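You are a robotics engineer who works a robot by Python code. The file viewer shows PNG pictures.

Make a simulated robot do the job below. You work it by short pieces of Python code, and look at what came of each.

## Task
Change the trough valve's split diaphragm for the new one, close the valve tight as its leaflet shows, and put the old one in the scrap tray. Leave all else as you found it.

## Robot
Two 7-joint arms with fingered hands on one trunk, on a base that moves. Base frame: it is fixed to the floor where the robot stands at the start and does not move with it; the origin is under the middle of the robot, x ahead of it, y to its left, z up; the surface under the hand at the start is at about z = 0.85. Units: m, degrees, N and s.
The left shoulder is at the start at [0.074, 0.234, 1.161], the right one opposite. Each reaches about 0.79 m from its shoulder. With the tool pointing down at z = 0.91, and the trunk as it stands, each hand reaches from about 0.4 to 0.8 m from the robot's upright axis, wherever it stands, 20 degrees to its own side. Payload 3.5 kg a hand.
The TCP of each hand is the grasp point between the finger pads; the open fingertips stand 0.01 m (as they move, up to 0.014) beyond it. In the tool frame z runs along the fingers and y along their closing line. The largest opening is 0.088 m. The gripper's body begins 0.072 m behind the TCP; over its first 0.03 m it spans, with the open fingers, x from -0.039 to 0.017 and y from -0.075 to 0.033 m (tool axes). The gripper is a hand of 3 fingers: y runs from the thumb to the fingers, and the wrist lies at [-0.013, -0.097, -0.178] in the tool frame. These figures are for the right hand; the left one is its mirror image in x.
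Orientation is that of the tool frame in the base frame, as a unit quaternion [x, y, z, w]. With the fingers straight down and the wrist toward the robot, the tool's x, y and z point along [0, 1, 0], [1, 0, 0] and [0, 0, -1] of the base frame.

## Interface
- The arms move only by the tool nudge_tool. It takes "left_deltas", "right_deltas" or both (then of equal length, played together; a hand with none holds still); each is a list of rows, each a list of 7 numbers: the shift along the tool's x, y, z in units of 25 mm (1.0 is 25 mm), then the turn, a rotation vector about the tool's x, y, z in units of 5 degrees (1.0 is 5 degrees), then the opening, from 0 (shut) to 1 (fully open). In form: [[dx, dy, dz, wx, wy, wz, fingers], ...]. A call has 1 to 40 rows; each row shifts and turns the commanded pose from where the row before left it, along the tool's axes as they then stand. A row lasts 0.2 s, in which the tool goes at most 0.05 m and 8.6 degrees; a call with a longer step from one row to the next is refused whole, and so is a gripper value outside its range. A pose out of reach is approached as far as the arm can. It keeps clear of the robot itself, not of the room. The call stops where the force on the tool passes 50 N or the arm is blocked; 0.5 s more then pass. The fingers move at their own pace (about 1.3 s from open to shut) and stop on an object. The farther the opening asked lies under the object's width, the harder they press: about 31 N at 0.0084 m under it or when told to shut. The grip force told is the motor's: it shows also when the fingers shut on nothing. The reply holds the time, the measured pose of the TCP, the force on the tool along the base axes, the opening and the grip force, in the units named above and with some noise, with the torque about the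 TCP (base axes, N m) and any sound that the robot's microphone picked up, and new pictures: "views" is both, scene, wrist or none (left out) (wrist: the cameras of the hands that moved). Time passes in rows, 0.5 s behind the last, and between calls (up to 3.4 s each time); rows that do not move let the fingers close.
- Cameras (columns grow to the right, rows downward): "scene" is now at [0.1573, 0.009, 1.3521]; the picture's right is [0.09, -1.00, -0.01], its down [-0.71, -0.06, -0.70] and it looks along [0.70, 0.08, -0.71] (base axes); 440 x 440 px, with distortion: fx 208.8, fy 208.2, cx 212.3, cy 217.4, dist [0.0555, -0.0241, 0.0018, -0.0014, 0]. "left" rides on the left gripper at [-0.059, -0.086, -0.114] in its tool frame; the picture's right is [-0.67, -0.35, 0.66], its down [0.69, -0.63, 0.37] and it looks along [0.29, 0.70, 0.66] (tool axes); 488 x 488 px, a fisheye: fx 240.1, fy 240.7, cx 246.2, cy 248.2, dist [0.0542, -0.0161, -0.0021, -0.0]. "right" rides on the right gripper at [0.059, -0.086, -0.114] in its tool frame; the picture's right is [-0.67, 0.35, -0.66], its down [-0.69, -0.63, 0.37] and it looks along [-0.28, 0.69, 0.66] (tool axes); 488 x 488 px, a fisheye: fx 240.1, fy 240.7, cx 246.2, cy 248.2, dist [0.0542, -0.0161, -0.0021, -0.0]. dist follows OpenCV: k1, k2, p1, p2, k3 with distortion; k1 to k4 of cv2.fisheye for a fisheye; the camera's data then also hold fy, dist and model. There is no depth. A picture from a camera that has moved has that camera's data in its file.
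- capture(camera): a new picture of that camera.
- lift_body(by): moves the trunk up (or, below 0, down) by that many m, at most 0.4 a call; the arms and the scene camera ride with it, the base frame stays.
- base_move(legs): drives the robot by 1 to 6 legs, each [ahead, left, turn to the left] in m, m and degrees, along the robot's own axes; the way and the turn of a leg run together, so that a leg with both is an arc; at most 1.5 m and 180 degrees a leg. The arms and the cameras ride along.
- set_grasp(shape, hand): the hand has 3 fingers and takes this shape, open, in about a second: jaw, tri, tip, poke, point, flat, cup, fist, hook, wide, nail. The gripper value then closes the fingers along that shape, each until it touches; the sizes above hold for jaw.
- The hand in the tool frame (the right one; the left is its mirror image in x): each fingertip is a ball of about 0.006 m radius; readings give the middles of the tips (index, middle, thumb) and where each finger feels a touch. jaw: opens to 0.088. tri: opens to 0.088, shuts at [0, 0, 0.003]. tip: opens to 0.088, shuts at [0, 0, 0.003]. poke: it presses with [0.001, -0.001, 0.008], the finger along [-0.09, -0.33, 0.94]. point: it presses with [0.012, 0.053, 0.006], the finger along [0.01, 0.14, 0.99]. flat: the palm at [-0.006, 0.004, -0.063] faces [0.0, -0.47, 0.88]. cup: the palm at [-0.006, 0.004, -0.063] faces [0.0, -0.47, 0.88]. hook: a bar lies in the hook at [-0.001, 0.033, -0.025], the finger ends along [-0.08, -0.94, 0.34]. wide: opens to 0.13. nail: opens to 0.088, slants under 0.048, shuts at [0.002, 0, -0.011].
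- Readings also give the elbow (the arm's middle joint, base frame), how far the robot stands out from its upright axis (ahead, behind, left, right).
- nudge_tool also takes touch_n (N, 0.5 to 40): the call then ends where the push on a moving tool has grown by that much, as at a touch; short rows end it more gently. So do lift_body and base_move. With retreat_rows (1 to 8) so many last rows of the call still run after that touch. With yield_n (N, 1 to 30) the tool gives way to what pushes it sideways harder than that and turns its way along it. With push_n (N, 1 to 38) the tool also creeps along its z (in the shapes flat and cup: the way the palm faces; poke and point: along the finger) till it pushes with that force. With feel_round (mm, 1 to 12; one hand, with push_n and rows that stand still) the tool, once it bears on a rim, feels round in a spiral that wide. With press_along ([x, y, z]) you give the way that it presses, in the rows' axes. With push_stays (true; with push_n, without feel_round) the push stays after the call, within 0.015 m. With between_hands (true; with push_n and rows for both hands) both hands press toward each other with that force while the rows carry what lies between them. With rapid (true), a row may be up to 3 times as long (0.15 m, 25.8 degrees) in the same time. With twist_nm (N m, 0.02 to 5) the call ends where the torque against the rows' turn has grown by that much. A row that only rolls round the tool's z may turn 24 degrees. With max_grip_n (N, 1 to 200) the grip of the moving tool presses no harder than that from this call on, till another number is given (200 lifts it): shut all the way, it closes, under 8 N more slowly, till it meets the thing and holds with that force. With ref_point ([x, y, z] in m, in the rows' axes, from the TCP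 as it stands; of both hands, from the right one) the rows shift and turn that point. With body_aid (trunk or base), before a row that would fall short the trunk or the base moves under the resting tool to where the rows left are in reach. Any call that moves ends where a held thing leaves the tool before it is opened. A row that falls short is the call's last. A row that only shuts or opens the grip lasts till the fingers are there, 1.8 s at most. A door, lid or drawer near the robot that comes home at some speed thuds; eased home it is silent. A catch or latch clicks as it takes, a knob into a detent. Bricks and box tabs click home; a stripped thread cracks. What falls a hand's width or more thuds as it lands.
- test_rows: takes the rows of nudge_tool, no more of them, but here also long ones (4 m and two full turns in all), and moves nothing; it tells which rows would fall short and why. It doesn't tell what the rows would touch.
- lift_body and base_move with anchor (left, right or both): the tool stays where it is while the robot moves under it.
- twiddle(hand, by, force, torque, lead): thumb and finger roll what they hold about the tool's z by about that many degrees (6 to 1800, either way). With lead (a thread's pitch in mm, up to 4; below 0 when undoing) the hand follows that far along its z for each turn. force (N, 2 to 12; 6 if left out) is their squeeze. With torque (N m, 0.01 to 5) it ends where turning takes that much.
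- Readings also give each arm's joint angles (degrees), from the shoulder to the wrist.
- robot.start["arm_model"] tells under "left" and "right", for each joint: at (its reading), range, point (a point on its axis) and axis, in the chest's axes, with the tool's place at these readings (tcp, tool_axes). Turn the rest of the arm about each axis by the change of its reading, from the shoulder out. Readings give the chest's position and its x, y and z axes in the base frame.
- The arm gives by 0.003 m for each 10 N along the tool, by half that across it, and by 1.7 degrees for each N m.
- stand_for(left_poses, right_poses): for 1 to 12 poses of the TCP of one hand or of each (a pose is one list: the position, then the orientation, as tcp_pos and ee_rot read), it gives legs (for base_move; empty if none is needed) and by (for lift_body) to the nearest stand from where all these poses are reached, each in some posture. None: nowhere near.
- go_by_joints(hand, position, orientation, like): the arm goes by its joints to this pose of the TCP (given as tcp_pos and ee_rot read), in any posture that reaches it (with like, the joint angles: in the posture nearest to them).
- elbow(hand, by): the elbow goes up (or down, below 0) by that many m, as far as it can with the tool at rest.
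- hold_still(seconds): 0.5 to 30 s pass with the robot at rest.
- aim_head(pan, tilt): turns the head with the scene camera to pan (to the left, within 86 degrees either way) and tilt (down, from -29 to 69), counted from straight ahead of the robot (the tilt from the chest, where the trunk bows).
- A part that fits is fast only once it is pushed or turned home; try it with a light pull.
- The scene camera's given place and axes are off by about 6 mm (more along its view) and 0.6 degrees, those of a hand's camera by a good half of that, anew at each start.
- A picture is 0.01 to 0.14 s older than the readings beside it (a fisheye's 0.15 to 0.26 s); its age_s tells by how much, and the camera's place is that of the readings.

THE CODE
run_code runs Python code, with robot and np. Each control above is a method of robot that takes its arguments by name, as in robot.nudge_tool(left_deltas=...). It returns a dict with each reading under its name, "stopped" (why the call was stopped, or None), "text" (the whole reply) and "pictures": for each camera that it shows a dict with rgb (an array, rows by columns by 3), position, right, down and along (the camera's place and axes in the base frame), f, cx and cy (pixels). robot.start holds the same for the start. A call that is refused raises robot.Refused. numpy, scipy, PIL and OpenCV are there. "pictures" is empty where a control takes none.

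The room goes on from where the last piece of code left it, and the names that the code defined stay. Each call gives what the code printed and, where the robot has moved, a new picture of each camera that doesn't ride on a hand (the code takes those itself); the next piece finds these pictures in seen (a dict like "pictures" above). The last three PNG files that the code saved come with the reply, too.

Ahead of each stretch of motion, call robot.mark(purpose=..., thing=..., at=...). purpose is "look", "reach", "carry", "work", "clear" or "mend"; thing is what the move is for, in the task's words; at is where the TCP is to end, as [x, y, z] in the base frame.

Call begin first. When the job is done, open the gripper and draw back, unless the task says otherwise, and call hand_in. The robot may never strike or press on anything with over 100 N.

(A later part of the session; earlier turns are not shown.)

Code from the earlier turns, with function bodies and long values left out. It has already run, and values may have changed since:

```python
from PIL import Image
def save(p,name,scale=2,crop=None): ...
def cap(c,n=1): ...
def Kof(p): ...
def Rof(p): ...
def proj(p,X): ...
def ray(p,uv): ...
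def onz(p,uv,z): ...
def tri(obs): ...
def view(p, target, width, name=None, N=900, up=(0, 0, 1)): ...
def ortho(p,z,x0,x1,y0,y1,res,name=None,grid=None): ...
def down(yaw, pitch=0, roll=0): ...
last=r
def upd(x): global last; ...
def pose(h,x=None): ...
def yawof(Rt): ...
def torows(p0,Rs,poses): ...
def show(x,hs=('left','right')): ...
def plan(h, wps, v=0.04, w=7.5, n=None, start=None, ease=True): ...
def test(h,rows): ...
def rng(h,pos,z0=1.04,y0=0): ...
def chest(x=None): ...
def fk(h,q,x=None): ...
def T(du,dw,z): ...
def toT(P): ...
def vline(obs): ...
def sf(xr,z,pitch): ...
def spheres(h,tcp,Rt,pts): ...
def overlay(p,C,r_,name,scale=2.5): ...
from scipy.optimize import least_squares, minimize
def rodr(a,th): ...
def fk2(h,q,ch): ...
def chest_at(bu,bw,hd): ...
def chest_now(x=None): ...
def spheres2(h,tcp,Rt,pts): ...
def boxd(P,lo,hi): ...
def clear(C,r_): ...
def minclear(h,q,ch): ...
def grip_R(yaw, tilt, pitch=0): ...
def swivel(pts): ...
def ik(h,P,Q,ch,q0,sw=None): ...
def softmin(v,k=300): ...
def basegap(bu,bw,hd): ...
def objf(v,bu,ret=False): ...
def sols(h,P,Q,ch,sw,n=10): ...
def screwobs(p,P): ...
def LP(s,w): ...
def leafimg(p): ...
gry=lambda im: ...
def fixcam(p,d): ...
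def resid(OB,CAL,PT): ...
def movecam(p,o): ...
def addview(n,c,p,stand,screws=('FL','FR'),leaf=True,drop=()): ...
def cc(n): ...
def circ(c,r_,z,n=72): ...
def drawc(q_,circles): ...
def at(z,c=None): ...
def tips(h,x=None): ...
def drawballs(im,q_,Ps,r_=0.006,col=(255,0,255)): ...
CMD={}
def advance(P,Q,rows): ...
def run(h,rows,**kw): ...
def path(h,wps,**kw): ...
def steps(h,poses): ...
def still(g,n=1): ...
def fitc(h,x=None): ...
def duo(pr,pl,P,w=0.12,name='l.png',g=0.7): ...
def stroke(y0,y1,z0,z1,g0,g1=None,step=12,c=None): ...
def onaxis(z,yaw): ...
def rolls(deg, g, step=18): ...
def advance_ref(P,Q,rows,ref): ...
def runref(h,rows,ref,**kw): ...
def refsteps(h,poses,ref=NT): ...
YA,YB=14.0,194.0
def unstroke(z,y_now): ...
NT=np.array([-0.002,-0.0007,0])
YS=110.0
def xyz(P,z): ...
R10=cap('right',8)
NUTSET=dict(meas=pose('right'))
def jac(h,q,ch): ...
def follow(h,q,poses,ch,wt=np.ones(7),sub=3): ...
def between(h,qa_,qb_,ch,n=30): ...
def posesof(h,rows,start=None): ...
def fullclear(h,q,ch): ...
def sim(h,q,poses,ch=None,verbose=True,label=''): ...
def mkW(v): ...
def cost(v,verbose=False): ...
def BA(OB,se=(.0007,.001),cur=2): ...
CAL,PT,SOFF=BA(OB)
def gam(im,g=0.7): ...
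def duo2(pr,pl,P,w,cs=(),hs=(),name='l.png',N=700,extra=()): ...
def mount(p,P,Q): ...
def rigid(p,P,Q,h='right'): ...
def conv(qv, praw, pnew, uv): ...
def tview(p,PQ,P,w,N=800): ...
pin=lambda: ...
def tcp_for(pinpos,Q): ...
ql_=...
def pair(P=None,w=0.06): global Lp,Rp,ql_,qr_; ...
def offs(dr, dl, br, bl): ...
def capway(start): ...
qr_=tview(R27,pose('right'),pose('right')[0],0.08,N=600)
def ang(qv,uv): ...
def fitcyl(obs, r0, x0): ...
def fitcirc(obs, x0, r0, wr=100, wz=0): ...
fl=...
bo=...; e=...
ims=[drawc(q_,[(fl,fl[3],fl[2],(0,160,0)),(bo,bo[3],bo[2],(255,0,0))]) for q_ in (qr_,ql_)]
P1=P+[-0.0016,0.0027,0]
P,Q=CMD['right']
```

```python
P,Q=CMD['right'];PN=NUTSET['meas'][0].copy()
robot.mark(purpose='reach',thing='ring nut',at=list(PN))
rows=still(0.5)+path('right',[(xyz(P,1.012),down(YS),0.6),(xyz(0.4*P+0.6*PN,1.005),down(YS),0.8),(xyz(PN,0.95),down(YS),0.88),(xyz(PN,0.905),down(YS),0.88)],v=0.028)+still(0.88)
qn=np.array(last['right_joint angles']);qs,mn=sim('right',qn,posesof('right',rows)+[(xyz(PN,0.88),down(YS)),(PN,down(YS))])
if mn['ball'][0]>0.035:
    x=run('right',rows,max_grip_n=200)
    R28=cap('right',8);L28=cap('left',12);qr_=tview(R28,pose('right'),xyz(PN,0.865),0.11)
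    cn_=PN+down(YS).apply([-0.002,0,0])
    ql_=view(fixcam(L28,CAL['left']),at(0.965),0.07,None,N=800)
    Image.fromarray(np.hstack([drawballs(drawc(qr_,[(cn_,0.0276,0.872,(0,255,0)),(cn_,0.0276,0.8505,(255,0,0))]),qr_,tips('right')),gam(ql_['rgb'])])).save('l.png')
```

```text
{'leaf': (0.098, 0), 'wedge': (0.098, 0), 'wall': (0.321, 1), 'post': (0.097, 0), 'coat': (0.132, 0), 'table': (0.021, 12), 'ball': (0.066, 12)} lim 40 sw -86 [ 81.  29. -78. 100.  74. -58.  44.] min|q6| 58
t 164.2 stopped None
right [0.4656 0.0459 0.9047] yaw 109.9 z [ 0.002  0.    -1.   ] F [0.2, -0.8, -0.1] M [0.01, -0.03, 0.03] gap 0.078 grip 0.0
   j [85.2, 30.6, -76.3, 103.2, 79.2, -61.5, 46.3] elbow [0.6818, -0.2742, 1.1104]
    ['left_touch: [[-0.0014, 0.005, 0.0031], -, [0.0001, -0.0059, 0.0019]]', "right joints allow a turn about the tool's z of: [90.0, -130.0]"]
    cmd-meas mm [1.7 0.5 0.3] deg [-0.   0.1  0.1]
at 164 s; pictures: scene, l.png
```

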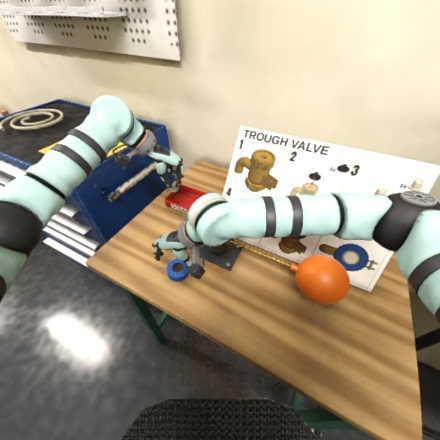

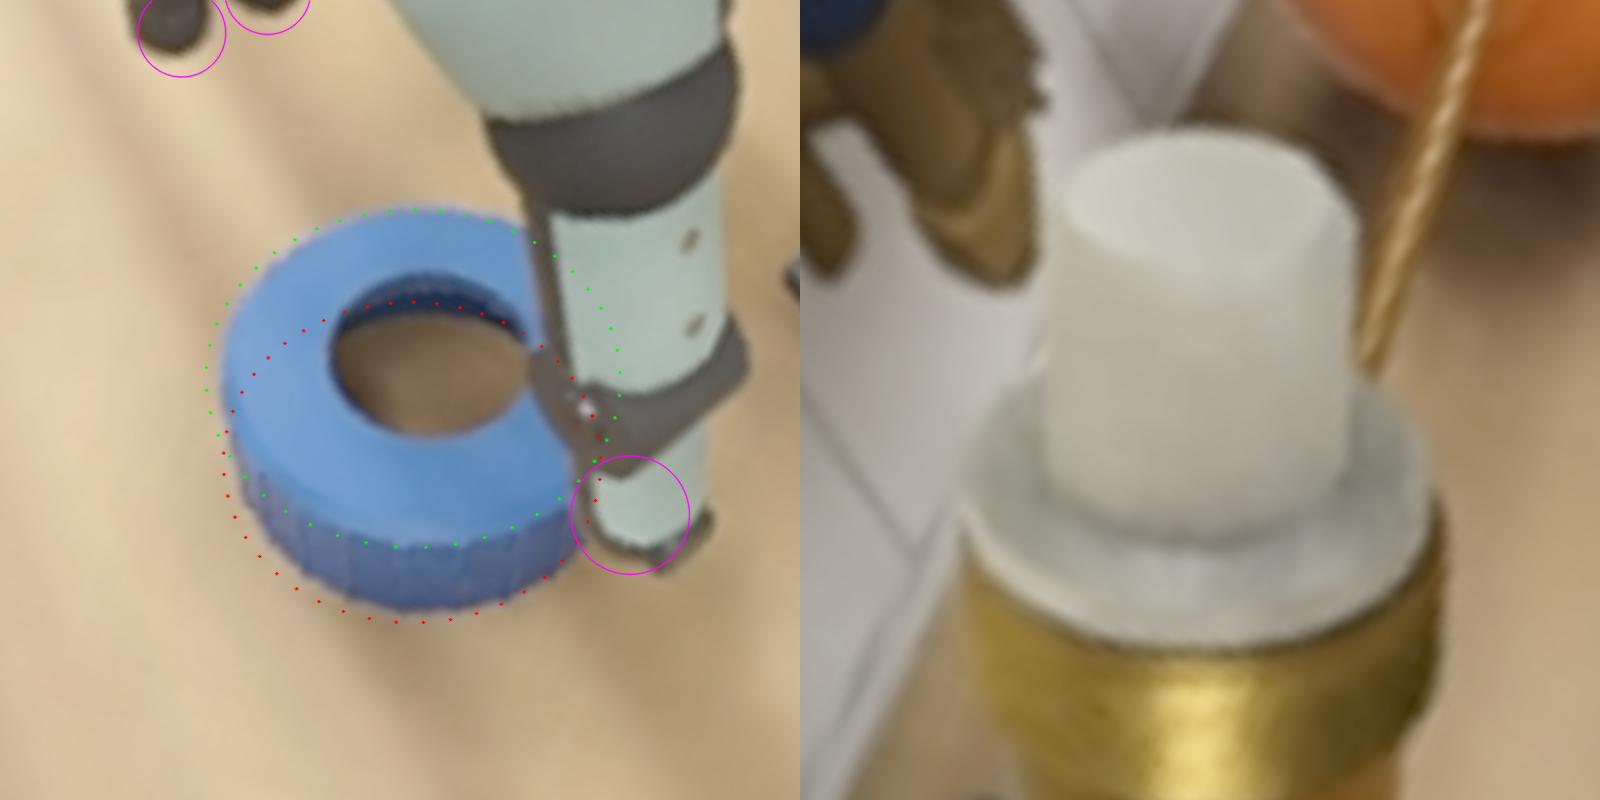

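```python
npos=onz(qr_,(430,358),0.872);print(npos,cn_)
dd=xyz(npos-cn_,0)*0.8
P,Q=CMD['right'];P1=xyz(PN,0.864)+dd+(P-pose('right')[0])*[0.5,0.5,0]
rows=path('right',[(xyz(P1,0.887),Q,0.84),(P1,Q,0.78)],v=0.013)+still(0.25)+still(0.25,2)
x=run('right',rows);print(fitc('right'),x['right_fingertips'])
R29=cap('right',8);qr_=tview(R29,pose('right'),pose('right')[0],0.1,N=600)
qo_=tview(R10,NUTSET['meas'],NUTSET['meas'][0],0.1,N=600)
Image.fromarray(np.hstack([qr_['rgb'],qo_['rgb']])).save('l.png')
```

```text
[0.47167233 0.04752597 0.872     ] [0.46917939 0.04708404 0.8637    ]
t 167.1 stopped None
right [0.4697 0.0474 0.8625] yaw 109.9 z [ 0.002  0.    -1.   ] F [0.3, 0.4, 0.0] M [-0.01, 0.02, 0.01] gap 0.0392 grip 31.2
   j [80.5, 28.7, -78.0, 100.1, 73.8, -58.3, 43.9] elbow [0.6772, -0.2701, 1.0808]
    ['left_mean force: [0.2, 0.14, -0.04]', 'left_touch: [[-0.0011, 0.0057, 0.0026], -, [0.0007, -0.0059, 0.0021]]', 'right_mean force: [0.18, -0.03, 0.13]', 'right_touch: [[0.0026, 0.0247, 0.0036], [-0.0093, 0.0256, 0.0027], [-0.0004, -0.0274, 0.0029]]', "right joints allow a turn about the tool's z of: [90.0, -120.0]"]
    cmd-meas mm [ 0.4 -0.4  1.5] deg [-0.   0.1  0.1]
(array([-0.0053, -0.001 ]), 0.0269, array([0.475 , 0.0483, 0.8594])) [[0.0042, 0.0273, 0.0034], [-0.0102, 0.0286, 0.0026], [0.0009, -0.0307, 0.0027]]
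at 167 s; pictures: scene, l.png
```

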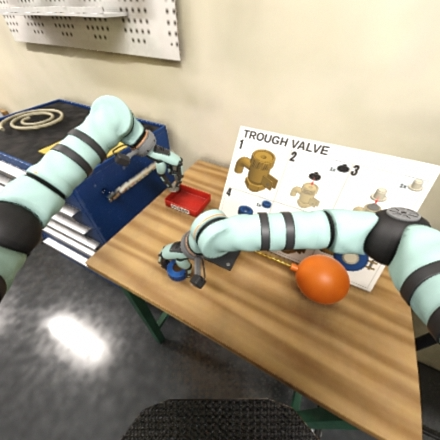

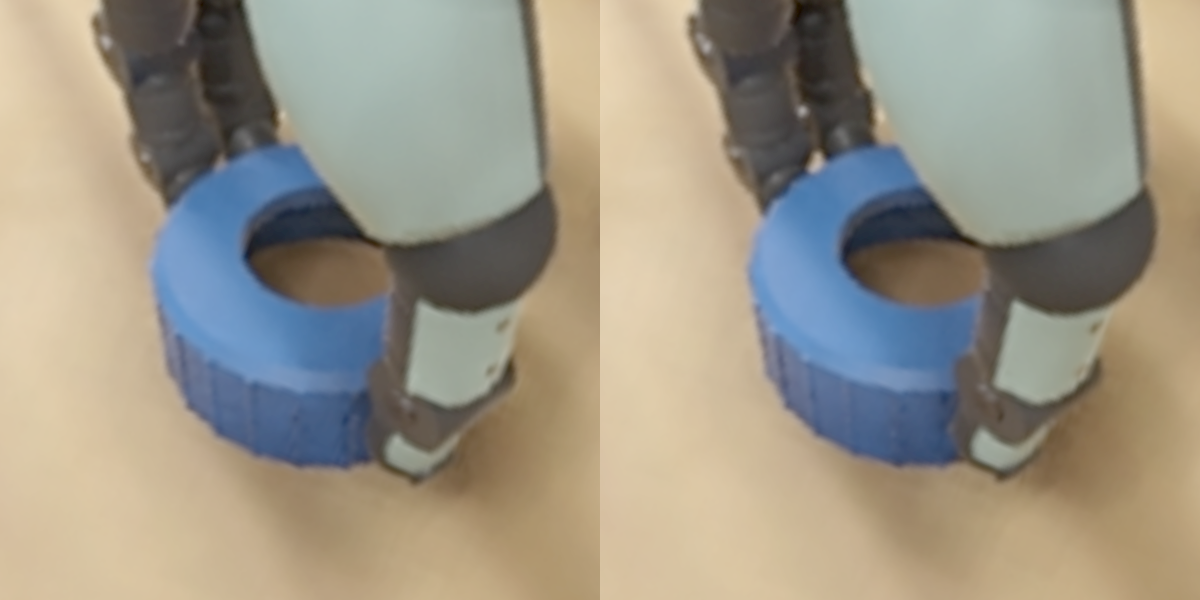

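```python
P,Q=CMD['right'];YB=190.0;QN=down(YB)
PNV=at(0.991)-QN.apply(NT)
robot.mark(purpose='carry',thing='ring nut',at=list(xyz(PNV,0.962)))
rows=path('right',[(xyz(P,0.93),down(118),0.25),(xyz(0.75*P+0.25*PNV,1.0),down(140),0.25),(xyz(0.2*P+0.8*PNV,1.018),down(172),0.25),(xyz(PNV,1.012),down(YB-1),0.25),(PNV,QN,0.25)],v=0.025,w=7)+still(0.25,2)
qn=np.array(last['right_joint angles']);qs,mn=sim('right',qn,posesof('right',rows));test('right',rows)
x=run('right',rows)
pair(at(0.975),0.085)
```

```text
{'leaf': (0.077, 17), 'wedge': (0.081, 15), 'wall': (0.257, 14), 'post': (0.167, 6), 'coat': (0.14, 0), 'table': (0.028, 0), 'ball': (0.071, 0)} lim 0 sw -80 [  92.   26.  -63.   56.  162. -124.  -50.] min|q6| 58
every row is in reach
right fingertips at the last pose, as now bent (base frame): [[0.566, 0.009, 0.987], [0.563, 0.023, 0.987], [0.623, 0.022, 0.987]]
t 170.7 stopped None
right [0.5901 0.0171 0.991 ] yaw -170.0 z [ 0.004  0.005 -1.   ] F [1.3, -0.8, -0.3] M [0.02, -0.05, 0.03] gap 0.0374 grip 31.1
   j [91.4, 26.1, -61.2, 58.3, 160.8, -123.6, -48.8] elbow [0.6635, -0.2421, 1.1421]
    ['left_mean force: [0.14, 0.05, -0.1]', 'left_touch: [[-0.0005, 0.0059, 0.003], -, [-0.0002, -0.0063, 0.0014]]', 'right_mean force: [0.04, -0.05, -0.08]', 'right_touch: [[0.003, 0.0247, 0.003], [-0.009, 0.0263, 0.004], [-0.0019, -0.0281, 0.003]]', "right joints allow a turn about the tool's z of: [220.0, 0.0]"]
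    cmd-meas mm [ 2.1 -0.4 -0. ] deg [-0.3  0.2  0. ]
at 171 s; pictures: scene, l.png
```

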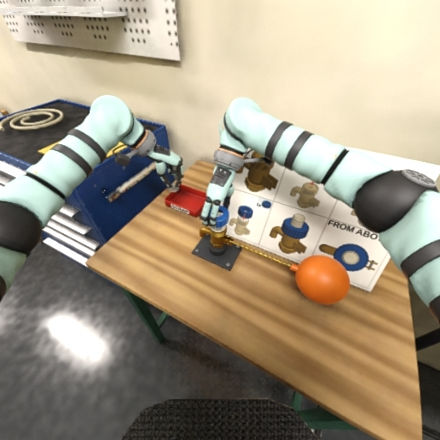

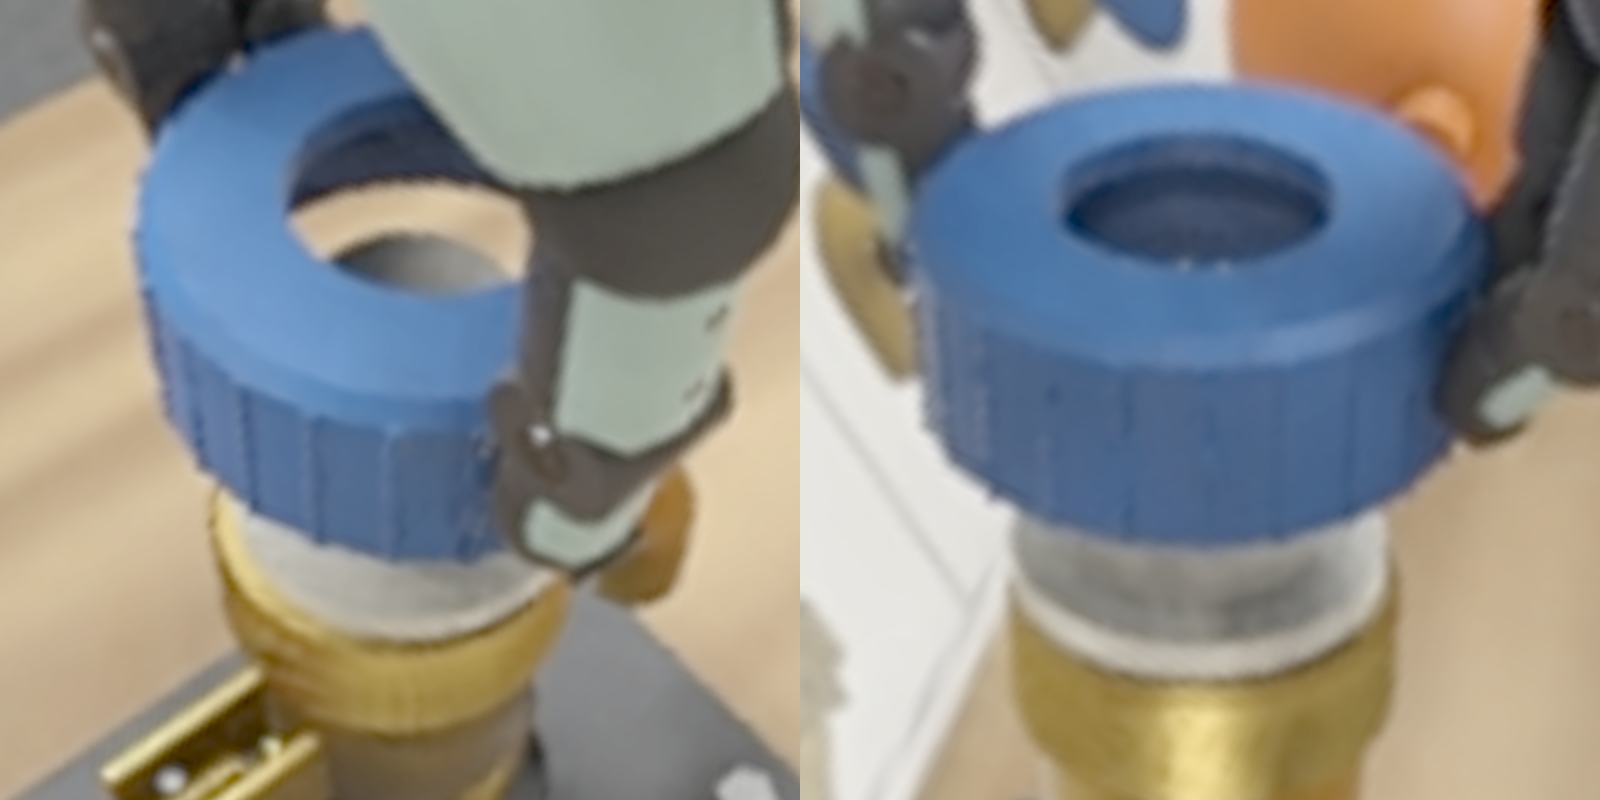

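```python
qr_=tview(Rp,pose('right'),at(0.975),0.085,N=1000);ql_=view(fixcam(Lp,CAL['left']),at(0.975),0.085,None,N=1000);ql_['rgb']=gam(ql_['rgb'],0.55)
s_=1.25
def sc(lst): return [(qr_,(u*s_,v*s_)) if u<800 else (ql_,((u-800)*s_,v*s_)) for u,v in lst]
hole,e=fitcirc(sc([(287,200),(310,140),(400,93),(320,260),(440,294),(520,278),(1062,200),(1333,200),(1197,267),(1197,132),(1110,250),(1290,250)]),at(1.0),0.0138);print('hole',hole,e)
nb,e=fitcirc(sc([(200,470),(310,540),(420,560),(495,552),(925,420),(1000,500),(1195,546),(1390,505),(1450,455)]),at(0.979),0.0276,wr=1000);print('nut bottom',nb,e)
bb,e=fitcirc(sc([(225,610),(280,700),(400,733),(480,715),(545,650),(1015,690),(1060,765),(1392,690),(1350,765)]),at(0.940),0.021,wr=1000);print('thread bottom',bb,e)
fb,e=fitcirc(sc([(245,530),(300,605),(410,638),(500,620),(1012,570),(1080,650),(1200,678),(1320,650),(1388,570)]),at(0.9555),0.0205,wr=1000);print('flange bottom',fb,e)
ims=[drawc(q_,[(v_,v_[3],v_[2],col) for v_,col in ((hole,(255,0,0)),(nb,(255,255,0)),(bb,(0,255,0)),(fb,(255,0,255)))]) for q_ in (qr_,ql_)]
Image.fromarray(np.hstack(ims)).save('l.png')
```

```text
hole [0.5898 0.0237 1.002  0.0139] [ 0.25 -0.07 -0.1   0.31 -0.42 -0.21 -0.43 -0.94  0.67  0.67  0.15  0.13  0.01  0.  ]
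nut bottom [0.5898 0.0236 0.9802 0.028 ] [ 0.82  0.09 -0.3  -0.64  0.44  0.15  0.18  0.02 -0.37  0.4   0.  ]
thread bottom [0.5915 0.0188 0.9373 0.0214] [ 0.32  0.35 -0.36 -0.23 -0.73  0.78  0.48 -0.21 -0.04  0.37 -0.  ]
flange bottom [0.5911 0.0213 0.9564 0.0205] [-0.08  0.18 -0.06 -0.11  0.09 -0.11  0.21 -0.15  0.03  0.01  0.  ]
at 171 s; pictures: l.png
```

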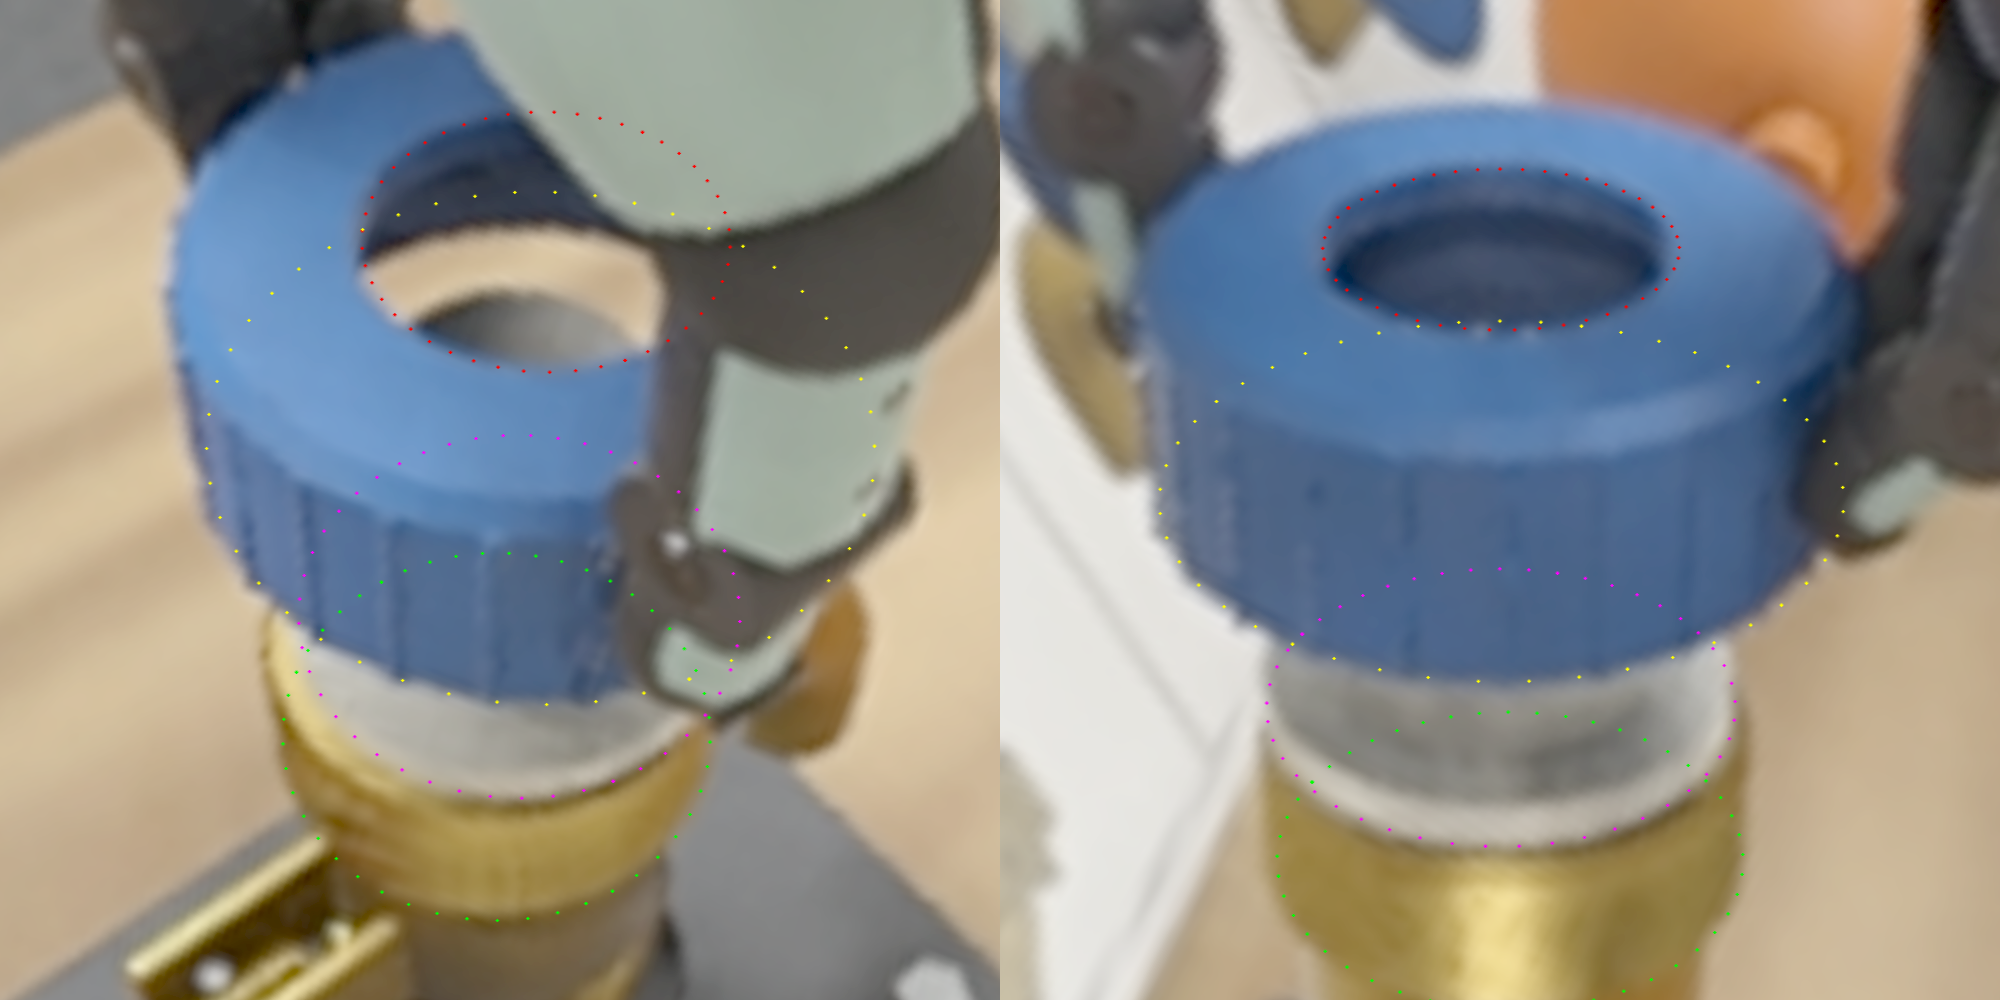

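```python
P,Q=CMD['right'];P1=P+[0.0010,-0.0032,0]
x=run('right',steps('right',[(P+(P1-P)*a+[0,0,-dz],Q,0.25) for a,dz in ((0.5,0.001),(1,0.003),(1,0.006),(1,0.009),(1,0.012),(1,0.015),(1,0.016))])+still(0.25,2),touch_n=3)
pair(at(0.968),0.085)
```

```text
t 172.7 stopped None
right [0.5932 0.0148 0.9747] yaw -170.2 z [ 0.004  0.005 -1.   ] F [0.3, -0.1, -1.1] M [-0.01, 0.0, 0.01] gap 0.0368 grip 31.0
   j [89.4, 26.3, -61.0, 59.2, 158.6, -122.5, -50.0] elbow [0.6648, -0.2469, 1.1312]
    ['left_mean force: [-0.27, -0.16, 0.17]', 'left_touch: [[-0.0015, 0.006, 0.0026], -, [0.0, -0.0058, 0.0016]]', 'right_mean force: [-0.1, 0.05, -0.21]', 'right_touch: [[0.0034, 0.0248, 0.003], [-0.0094, 0.0262, 0.0043], [-0.0026, -0.0281, 0.0028]]', "right joints allow a turn about the tool's z of: [220.0, -10.0]"]
    cmd-meas mm [-0.  -1.3  0.3] deg [-0.3  0.2  0.2]
at 173 s; pictures: scene, l.png
```

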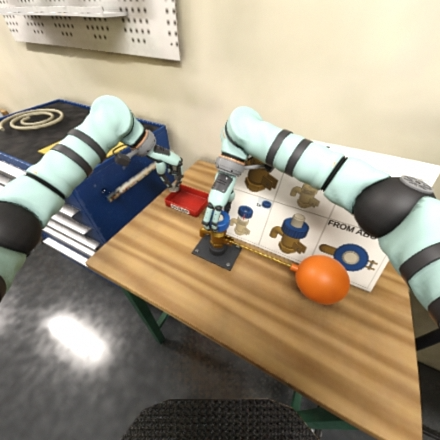

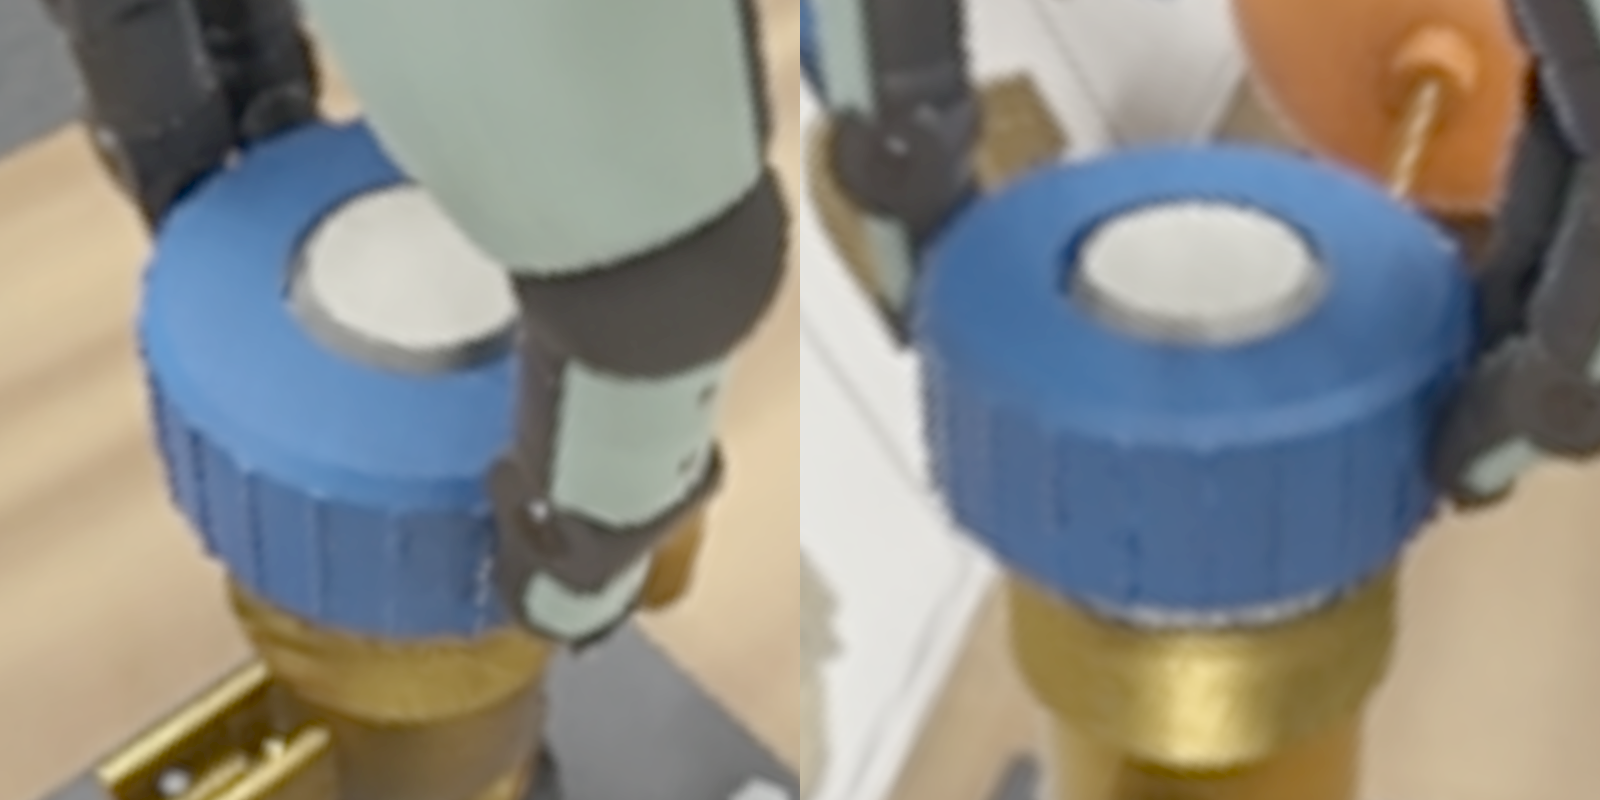

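```python
P,Q=CMD['right'];P1=P+[0.0002,-0.0022,-0.001]
x=run('right',steps('right',[(P+(P1-P)*a,Q,0.25) for a in (0.5,1)])+still(0.25,2))
pair(at(0.962),0.085)
```

```text
t 173.6 stopped None
right [0.5939 0.0129 0.9738] yaw -170.2 z [ 0.004  0.005 -1.   ] F [0.4, 0.4, -0.4] M [0.02, 0.0, -0.02] gap 0.0368 grip 30.6
   j [89.2, 26.4, -60.9, 59.6, 158.4, -122.3, -50.0] elbow [0.6685, -0.2469, 1.1331]
    ['left_mean force: [0.21, 0.14, -0.07]', 'left_touch: [[0.0002, 0.0054, 0.0021], -, [-0.0002, -0.0069, 0.0014]]', 'right_mean force: [0.3, -0.42, -0.26]', 'right_touch: [[0.0031, 0.0255, 0.0029], [-0.0092, 0.0255, 0.0038], [-0.0015, -0.0279, 0.0031]]', "right joints allow a turn about the tool's z of: [220.0, -10.0]"]
    cmd-meas mm [-0.5 -1.6  0.2] deg [-0.3  0.2  0.2]
at 174 s; pictures: scene, l.png
```

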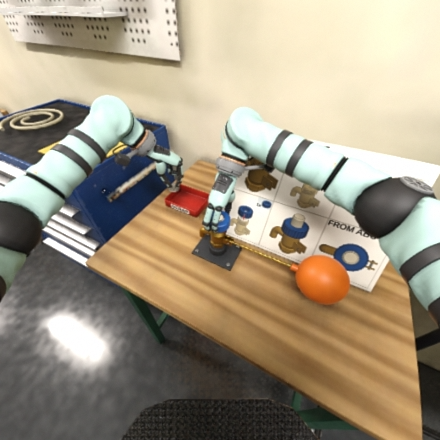

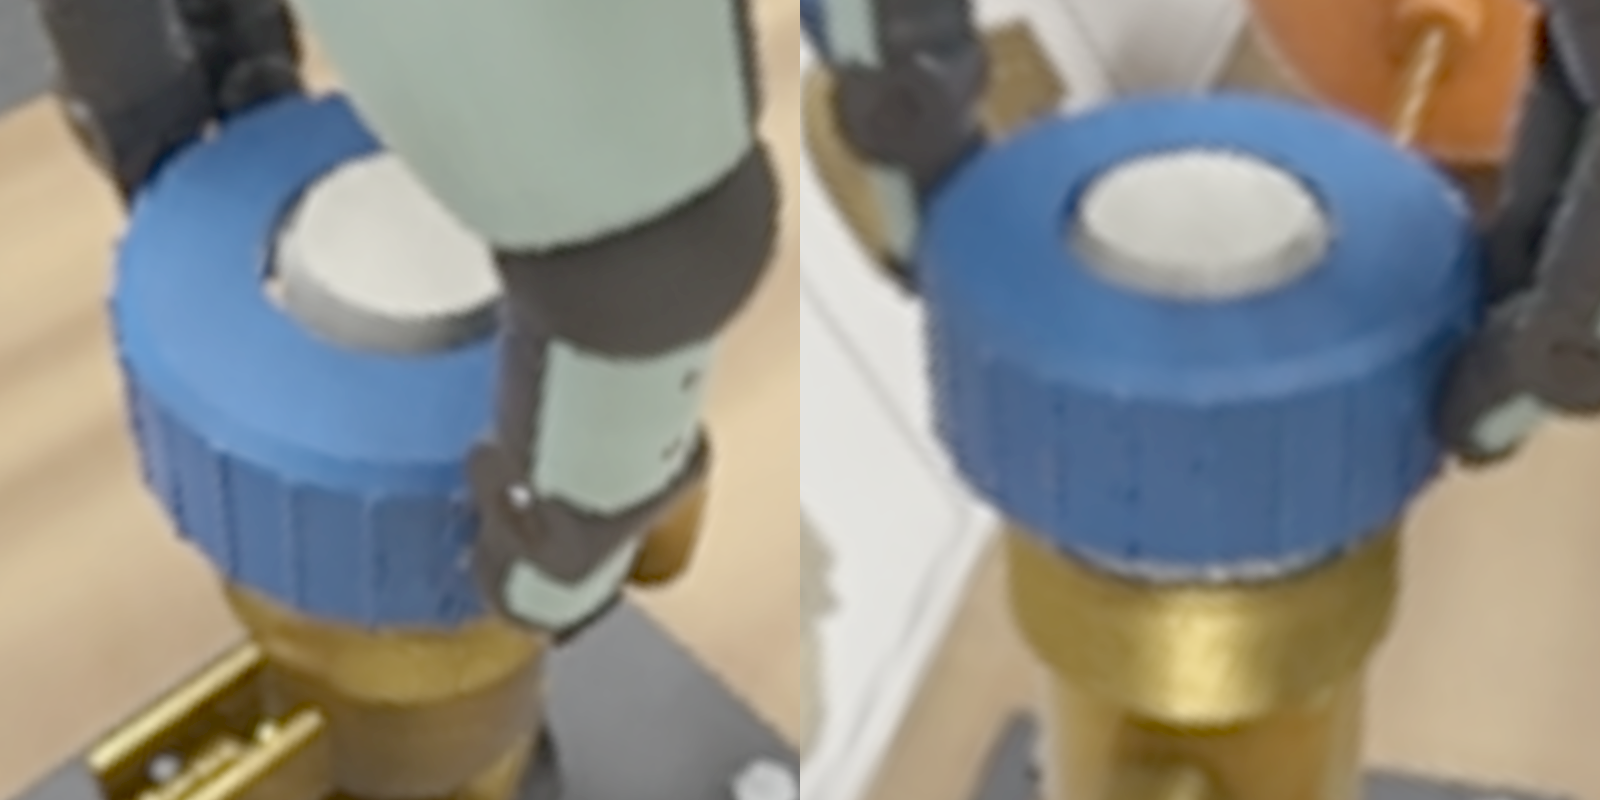

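```python
P,Q=CMD['right'];PRE=(P.copy(),Q)
x=run('right',steps('right',[(P+[0.0001,-0.0003,-dz],Q,0.25) for dz in np.arange(0.002,0.0181,0.0016)])+still(0.25,2),touch_n=4)
pair(at(0.958),0.085)
```

```text
t 176.4 stopped stopped in row 11 (right hand): the force on the tool changed by as much as was asked; the commanded pose now lies on the row's line, as far along as the tool got
right [0.592  0.0112 0.9593] yaw -170.1 z [ 0.002  0.006 -1.   ] F [-2.3, 0.4, 2.0] M [-0.04, 0.13, -0.02] gap 0.0366 grip 30.6
   j [87.5, 26.0, -60.7, 59.6, 156.4, -121.3, -51.4] elbow [0.6671, -0.2491, 1.1195]
    ['left_touch: [[-0.0015, 0.0057, 0.0035], -, [-0.0001, -0.006, 0.0017]]', 'right_touch: [[0.0055, 0.0239, 0.0039], [-0.0099, 0.0261, 0.0026], [-0.0012, -0.0266, 0.0031]]', "right joints allow a turn about the tool's z of: [210.0, -10.0]", "stopped in row 11 (right hand): the force on the tool changed by as much as was asked; the commanded pose now lies on the row's line, as far along as the tool got"]
    cmd-meas mm [0. 0. 0.] deg [0. 0. 0.]
at 176 s; pictures: scene, l.png
```

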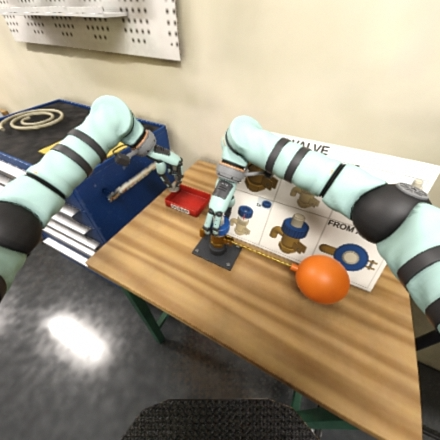

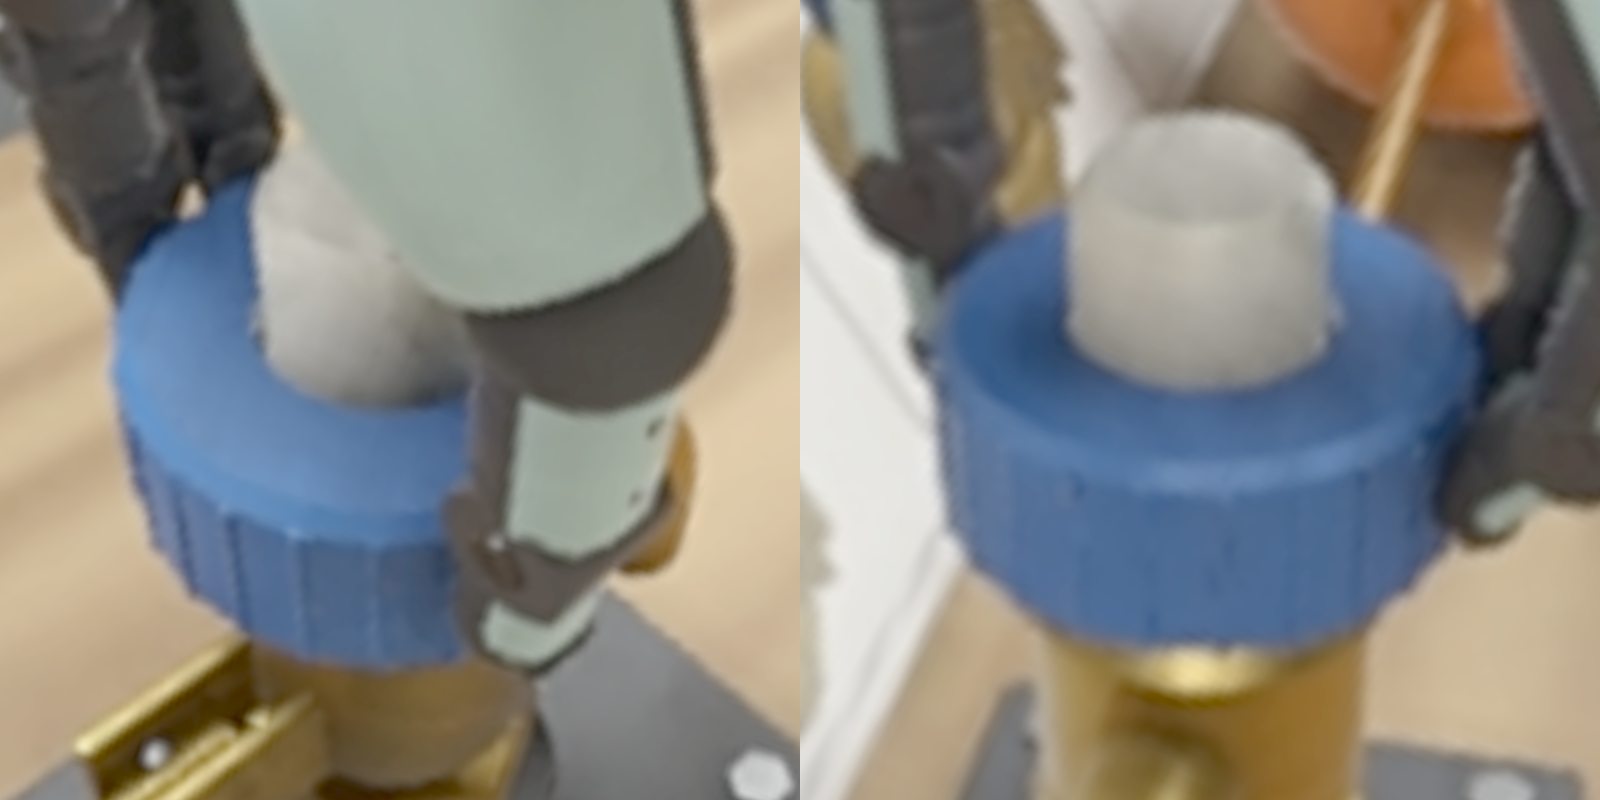

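```python
robot.mark(purpose='work',thing='ring nut of the trough valve',at=list(at(0.954)))
N1=np.array([-0.006,-0.0008,0])
P,Q=CMD['right']
first=[[*(Q.inv().apply([-0.0004,0,-0.001])/0.025),0,0,0.6,0.25]]
rows=[[float(v) for v in first[0]]]+rolls(-57,0.25,10)+still(0.25,2)
x=runref('right',rows,N1,twist_nm=0.5)
pair(at(0.958),0.085)
```

```text
t 178.4 stopped None
right [0.5862 0.0154 0.9582] yaw 130.0 z [-0.002  0.006 -1.   ] F [-1.3, 1.7, 3.4] M [0.06, 0.03, 0.06] gap 0.0366 grip 31.4
   j [79.7, 43.0, -60.5, 93.2, 116.4, -72.7, -4.8] elbow [0.7168, -0.3342, 1.1103]
    ['left_mean force: [-0.15, 0.13, 0.08]', 'left_touch: [[-0.0007, 0.0058, 0.003], -, [0.0006, -0.0061, 0.0027]]', 'right_mean force: [-2.2, 1.85, 3.06]', 'right_touch: [[0.0051, 0.0226, 0.0025], [-0.0088, 0.0259, 0.0037], [0.0002, -0.0278, 0.0033]]', "right joints allow a turn about the tool's z of: [150.0, -70.0]"]
    cmd-meas mm [ 0.  -1.4  0.1] deg [ 0.  -0.3 -0.1]
at 178 s; pictures: scene, l.png
```

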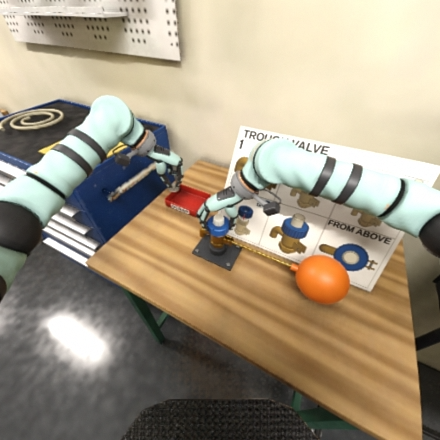

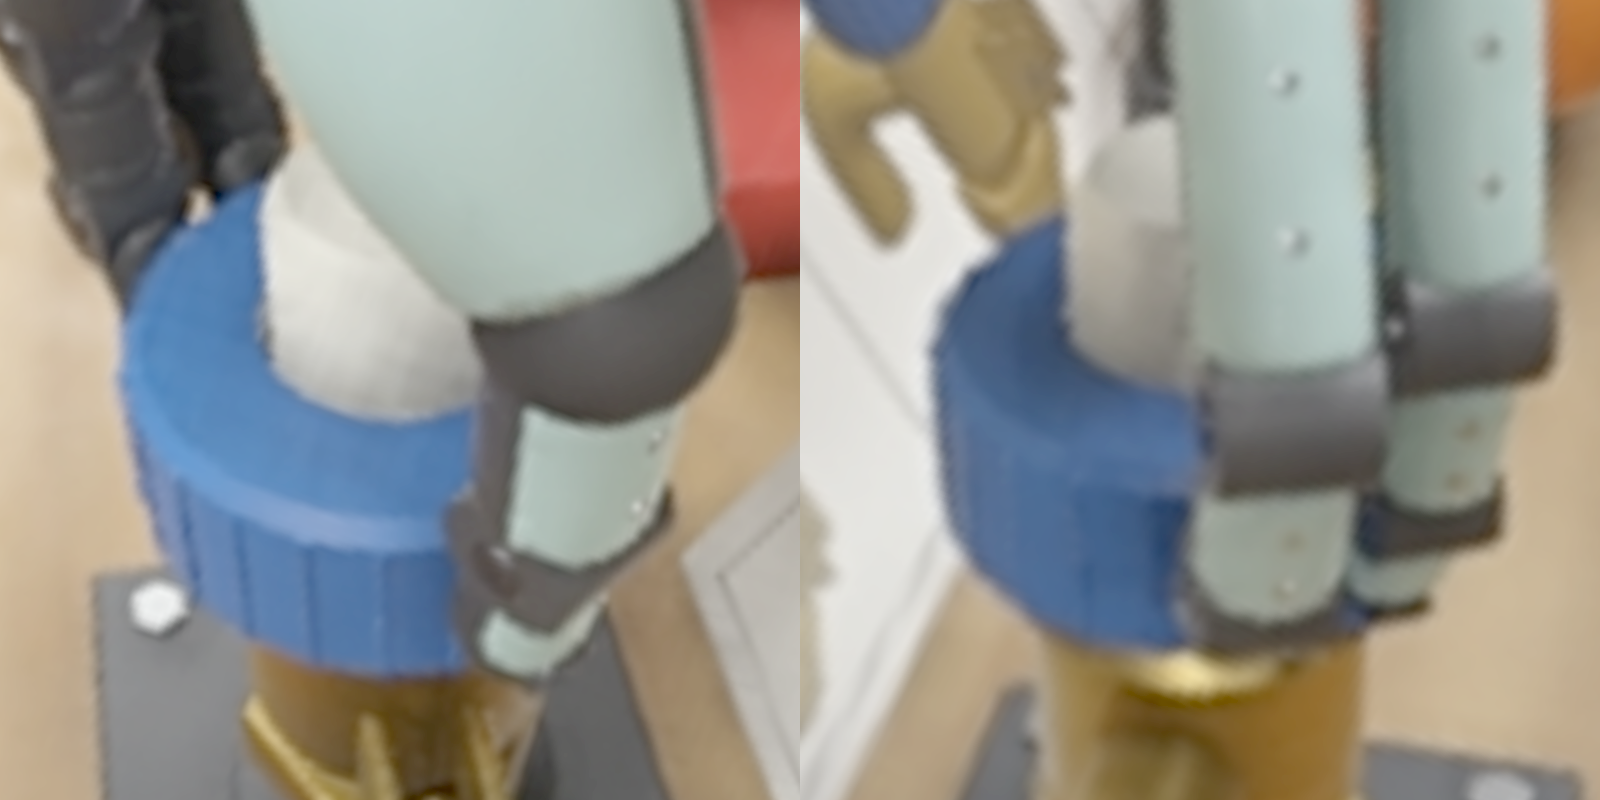

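```python
P,Q=CMD['right'];y_=yawof(Q)
rows=[[float(v) for v in [*(Q.inv().apply([-0.0003,0.0003,-0.0006])/0.025),0,0,1.0,0.25]]]+rolls(YA-(y_-5),0.25,14)+still(0.25,2)
x=runref('right',rows,N1,twist_nm=0.5);print(fitc('right'))
P,Q=CMD['right'];print('axis cmd',P+Q.apply(N1))
pair(at(0.958),0.085)
```

```text
t 180.9 stopped None
right [0.5912 0.0251 0.9578] yaw 13.8 z [ 0.005  0.009 -1.   ] F [2.5, 3.9, 0.8] M [0.0, -0.03, 0.04] gap 0.0366 grip 30.9
   j [104.7, 29.5, -87.7, 97.9, 103.3, -115.7, 159.6] elbow [0.6597, -0.2431, 1.204]
    ['left_mean force: [0.12, 0.41, -0.08]', 'left_touch: [[-0.0007, 0.0056, 0.0031], -, [0.0006, -0.0066, 0.0016]]', 'right_mean force: [2.35, 2.61, 1.21]', 'right_touch: [[0.005, 0.0233, 0.0025], [-0.0088, 0.0256, 0.0036], [-0.0006, -0.0279, 0.0031]]', "right joints allow a turn about the tool's z of: [40.0, -190.0]"]
    cmd-meas mm [-0.8 -1.5 -0. ] deg [-0.2  0.1  0.2]
(array([-0.0062, -0.0014]), 0.0271, array([0.5914, 0.0188, 0.9547]))
axis cmd [0.59105601 0.01754808 0.95773502]
at 181 s; pictures: scene, l.png
```

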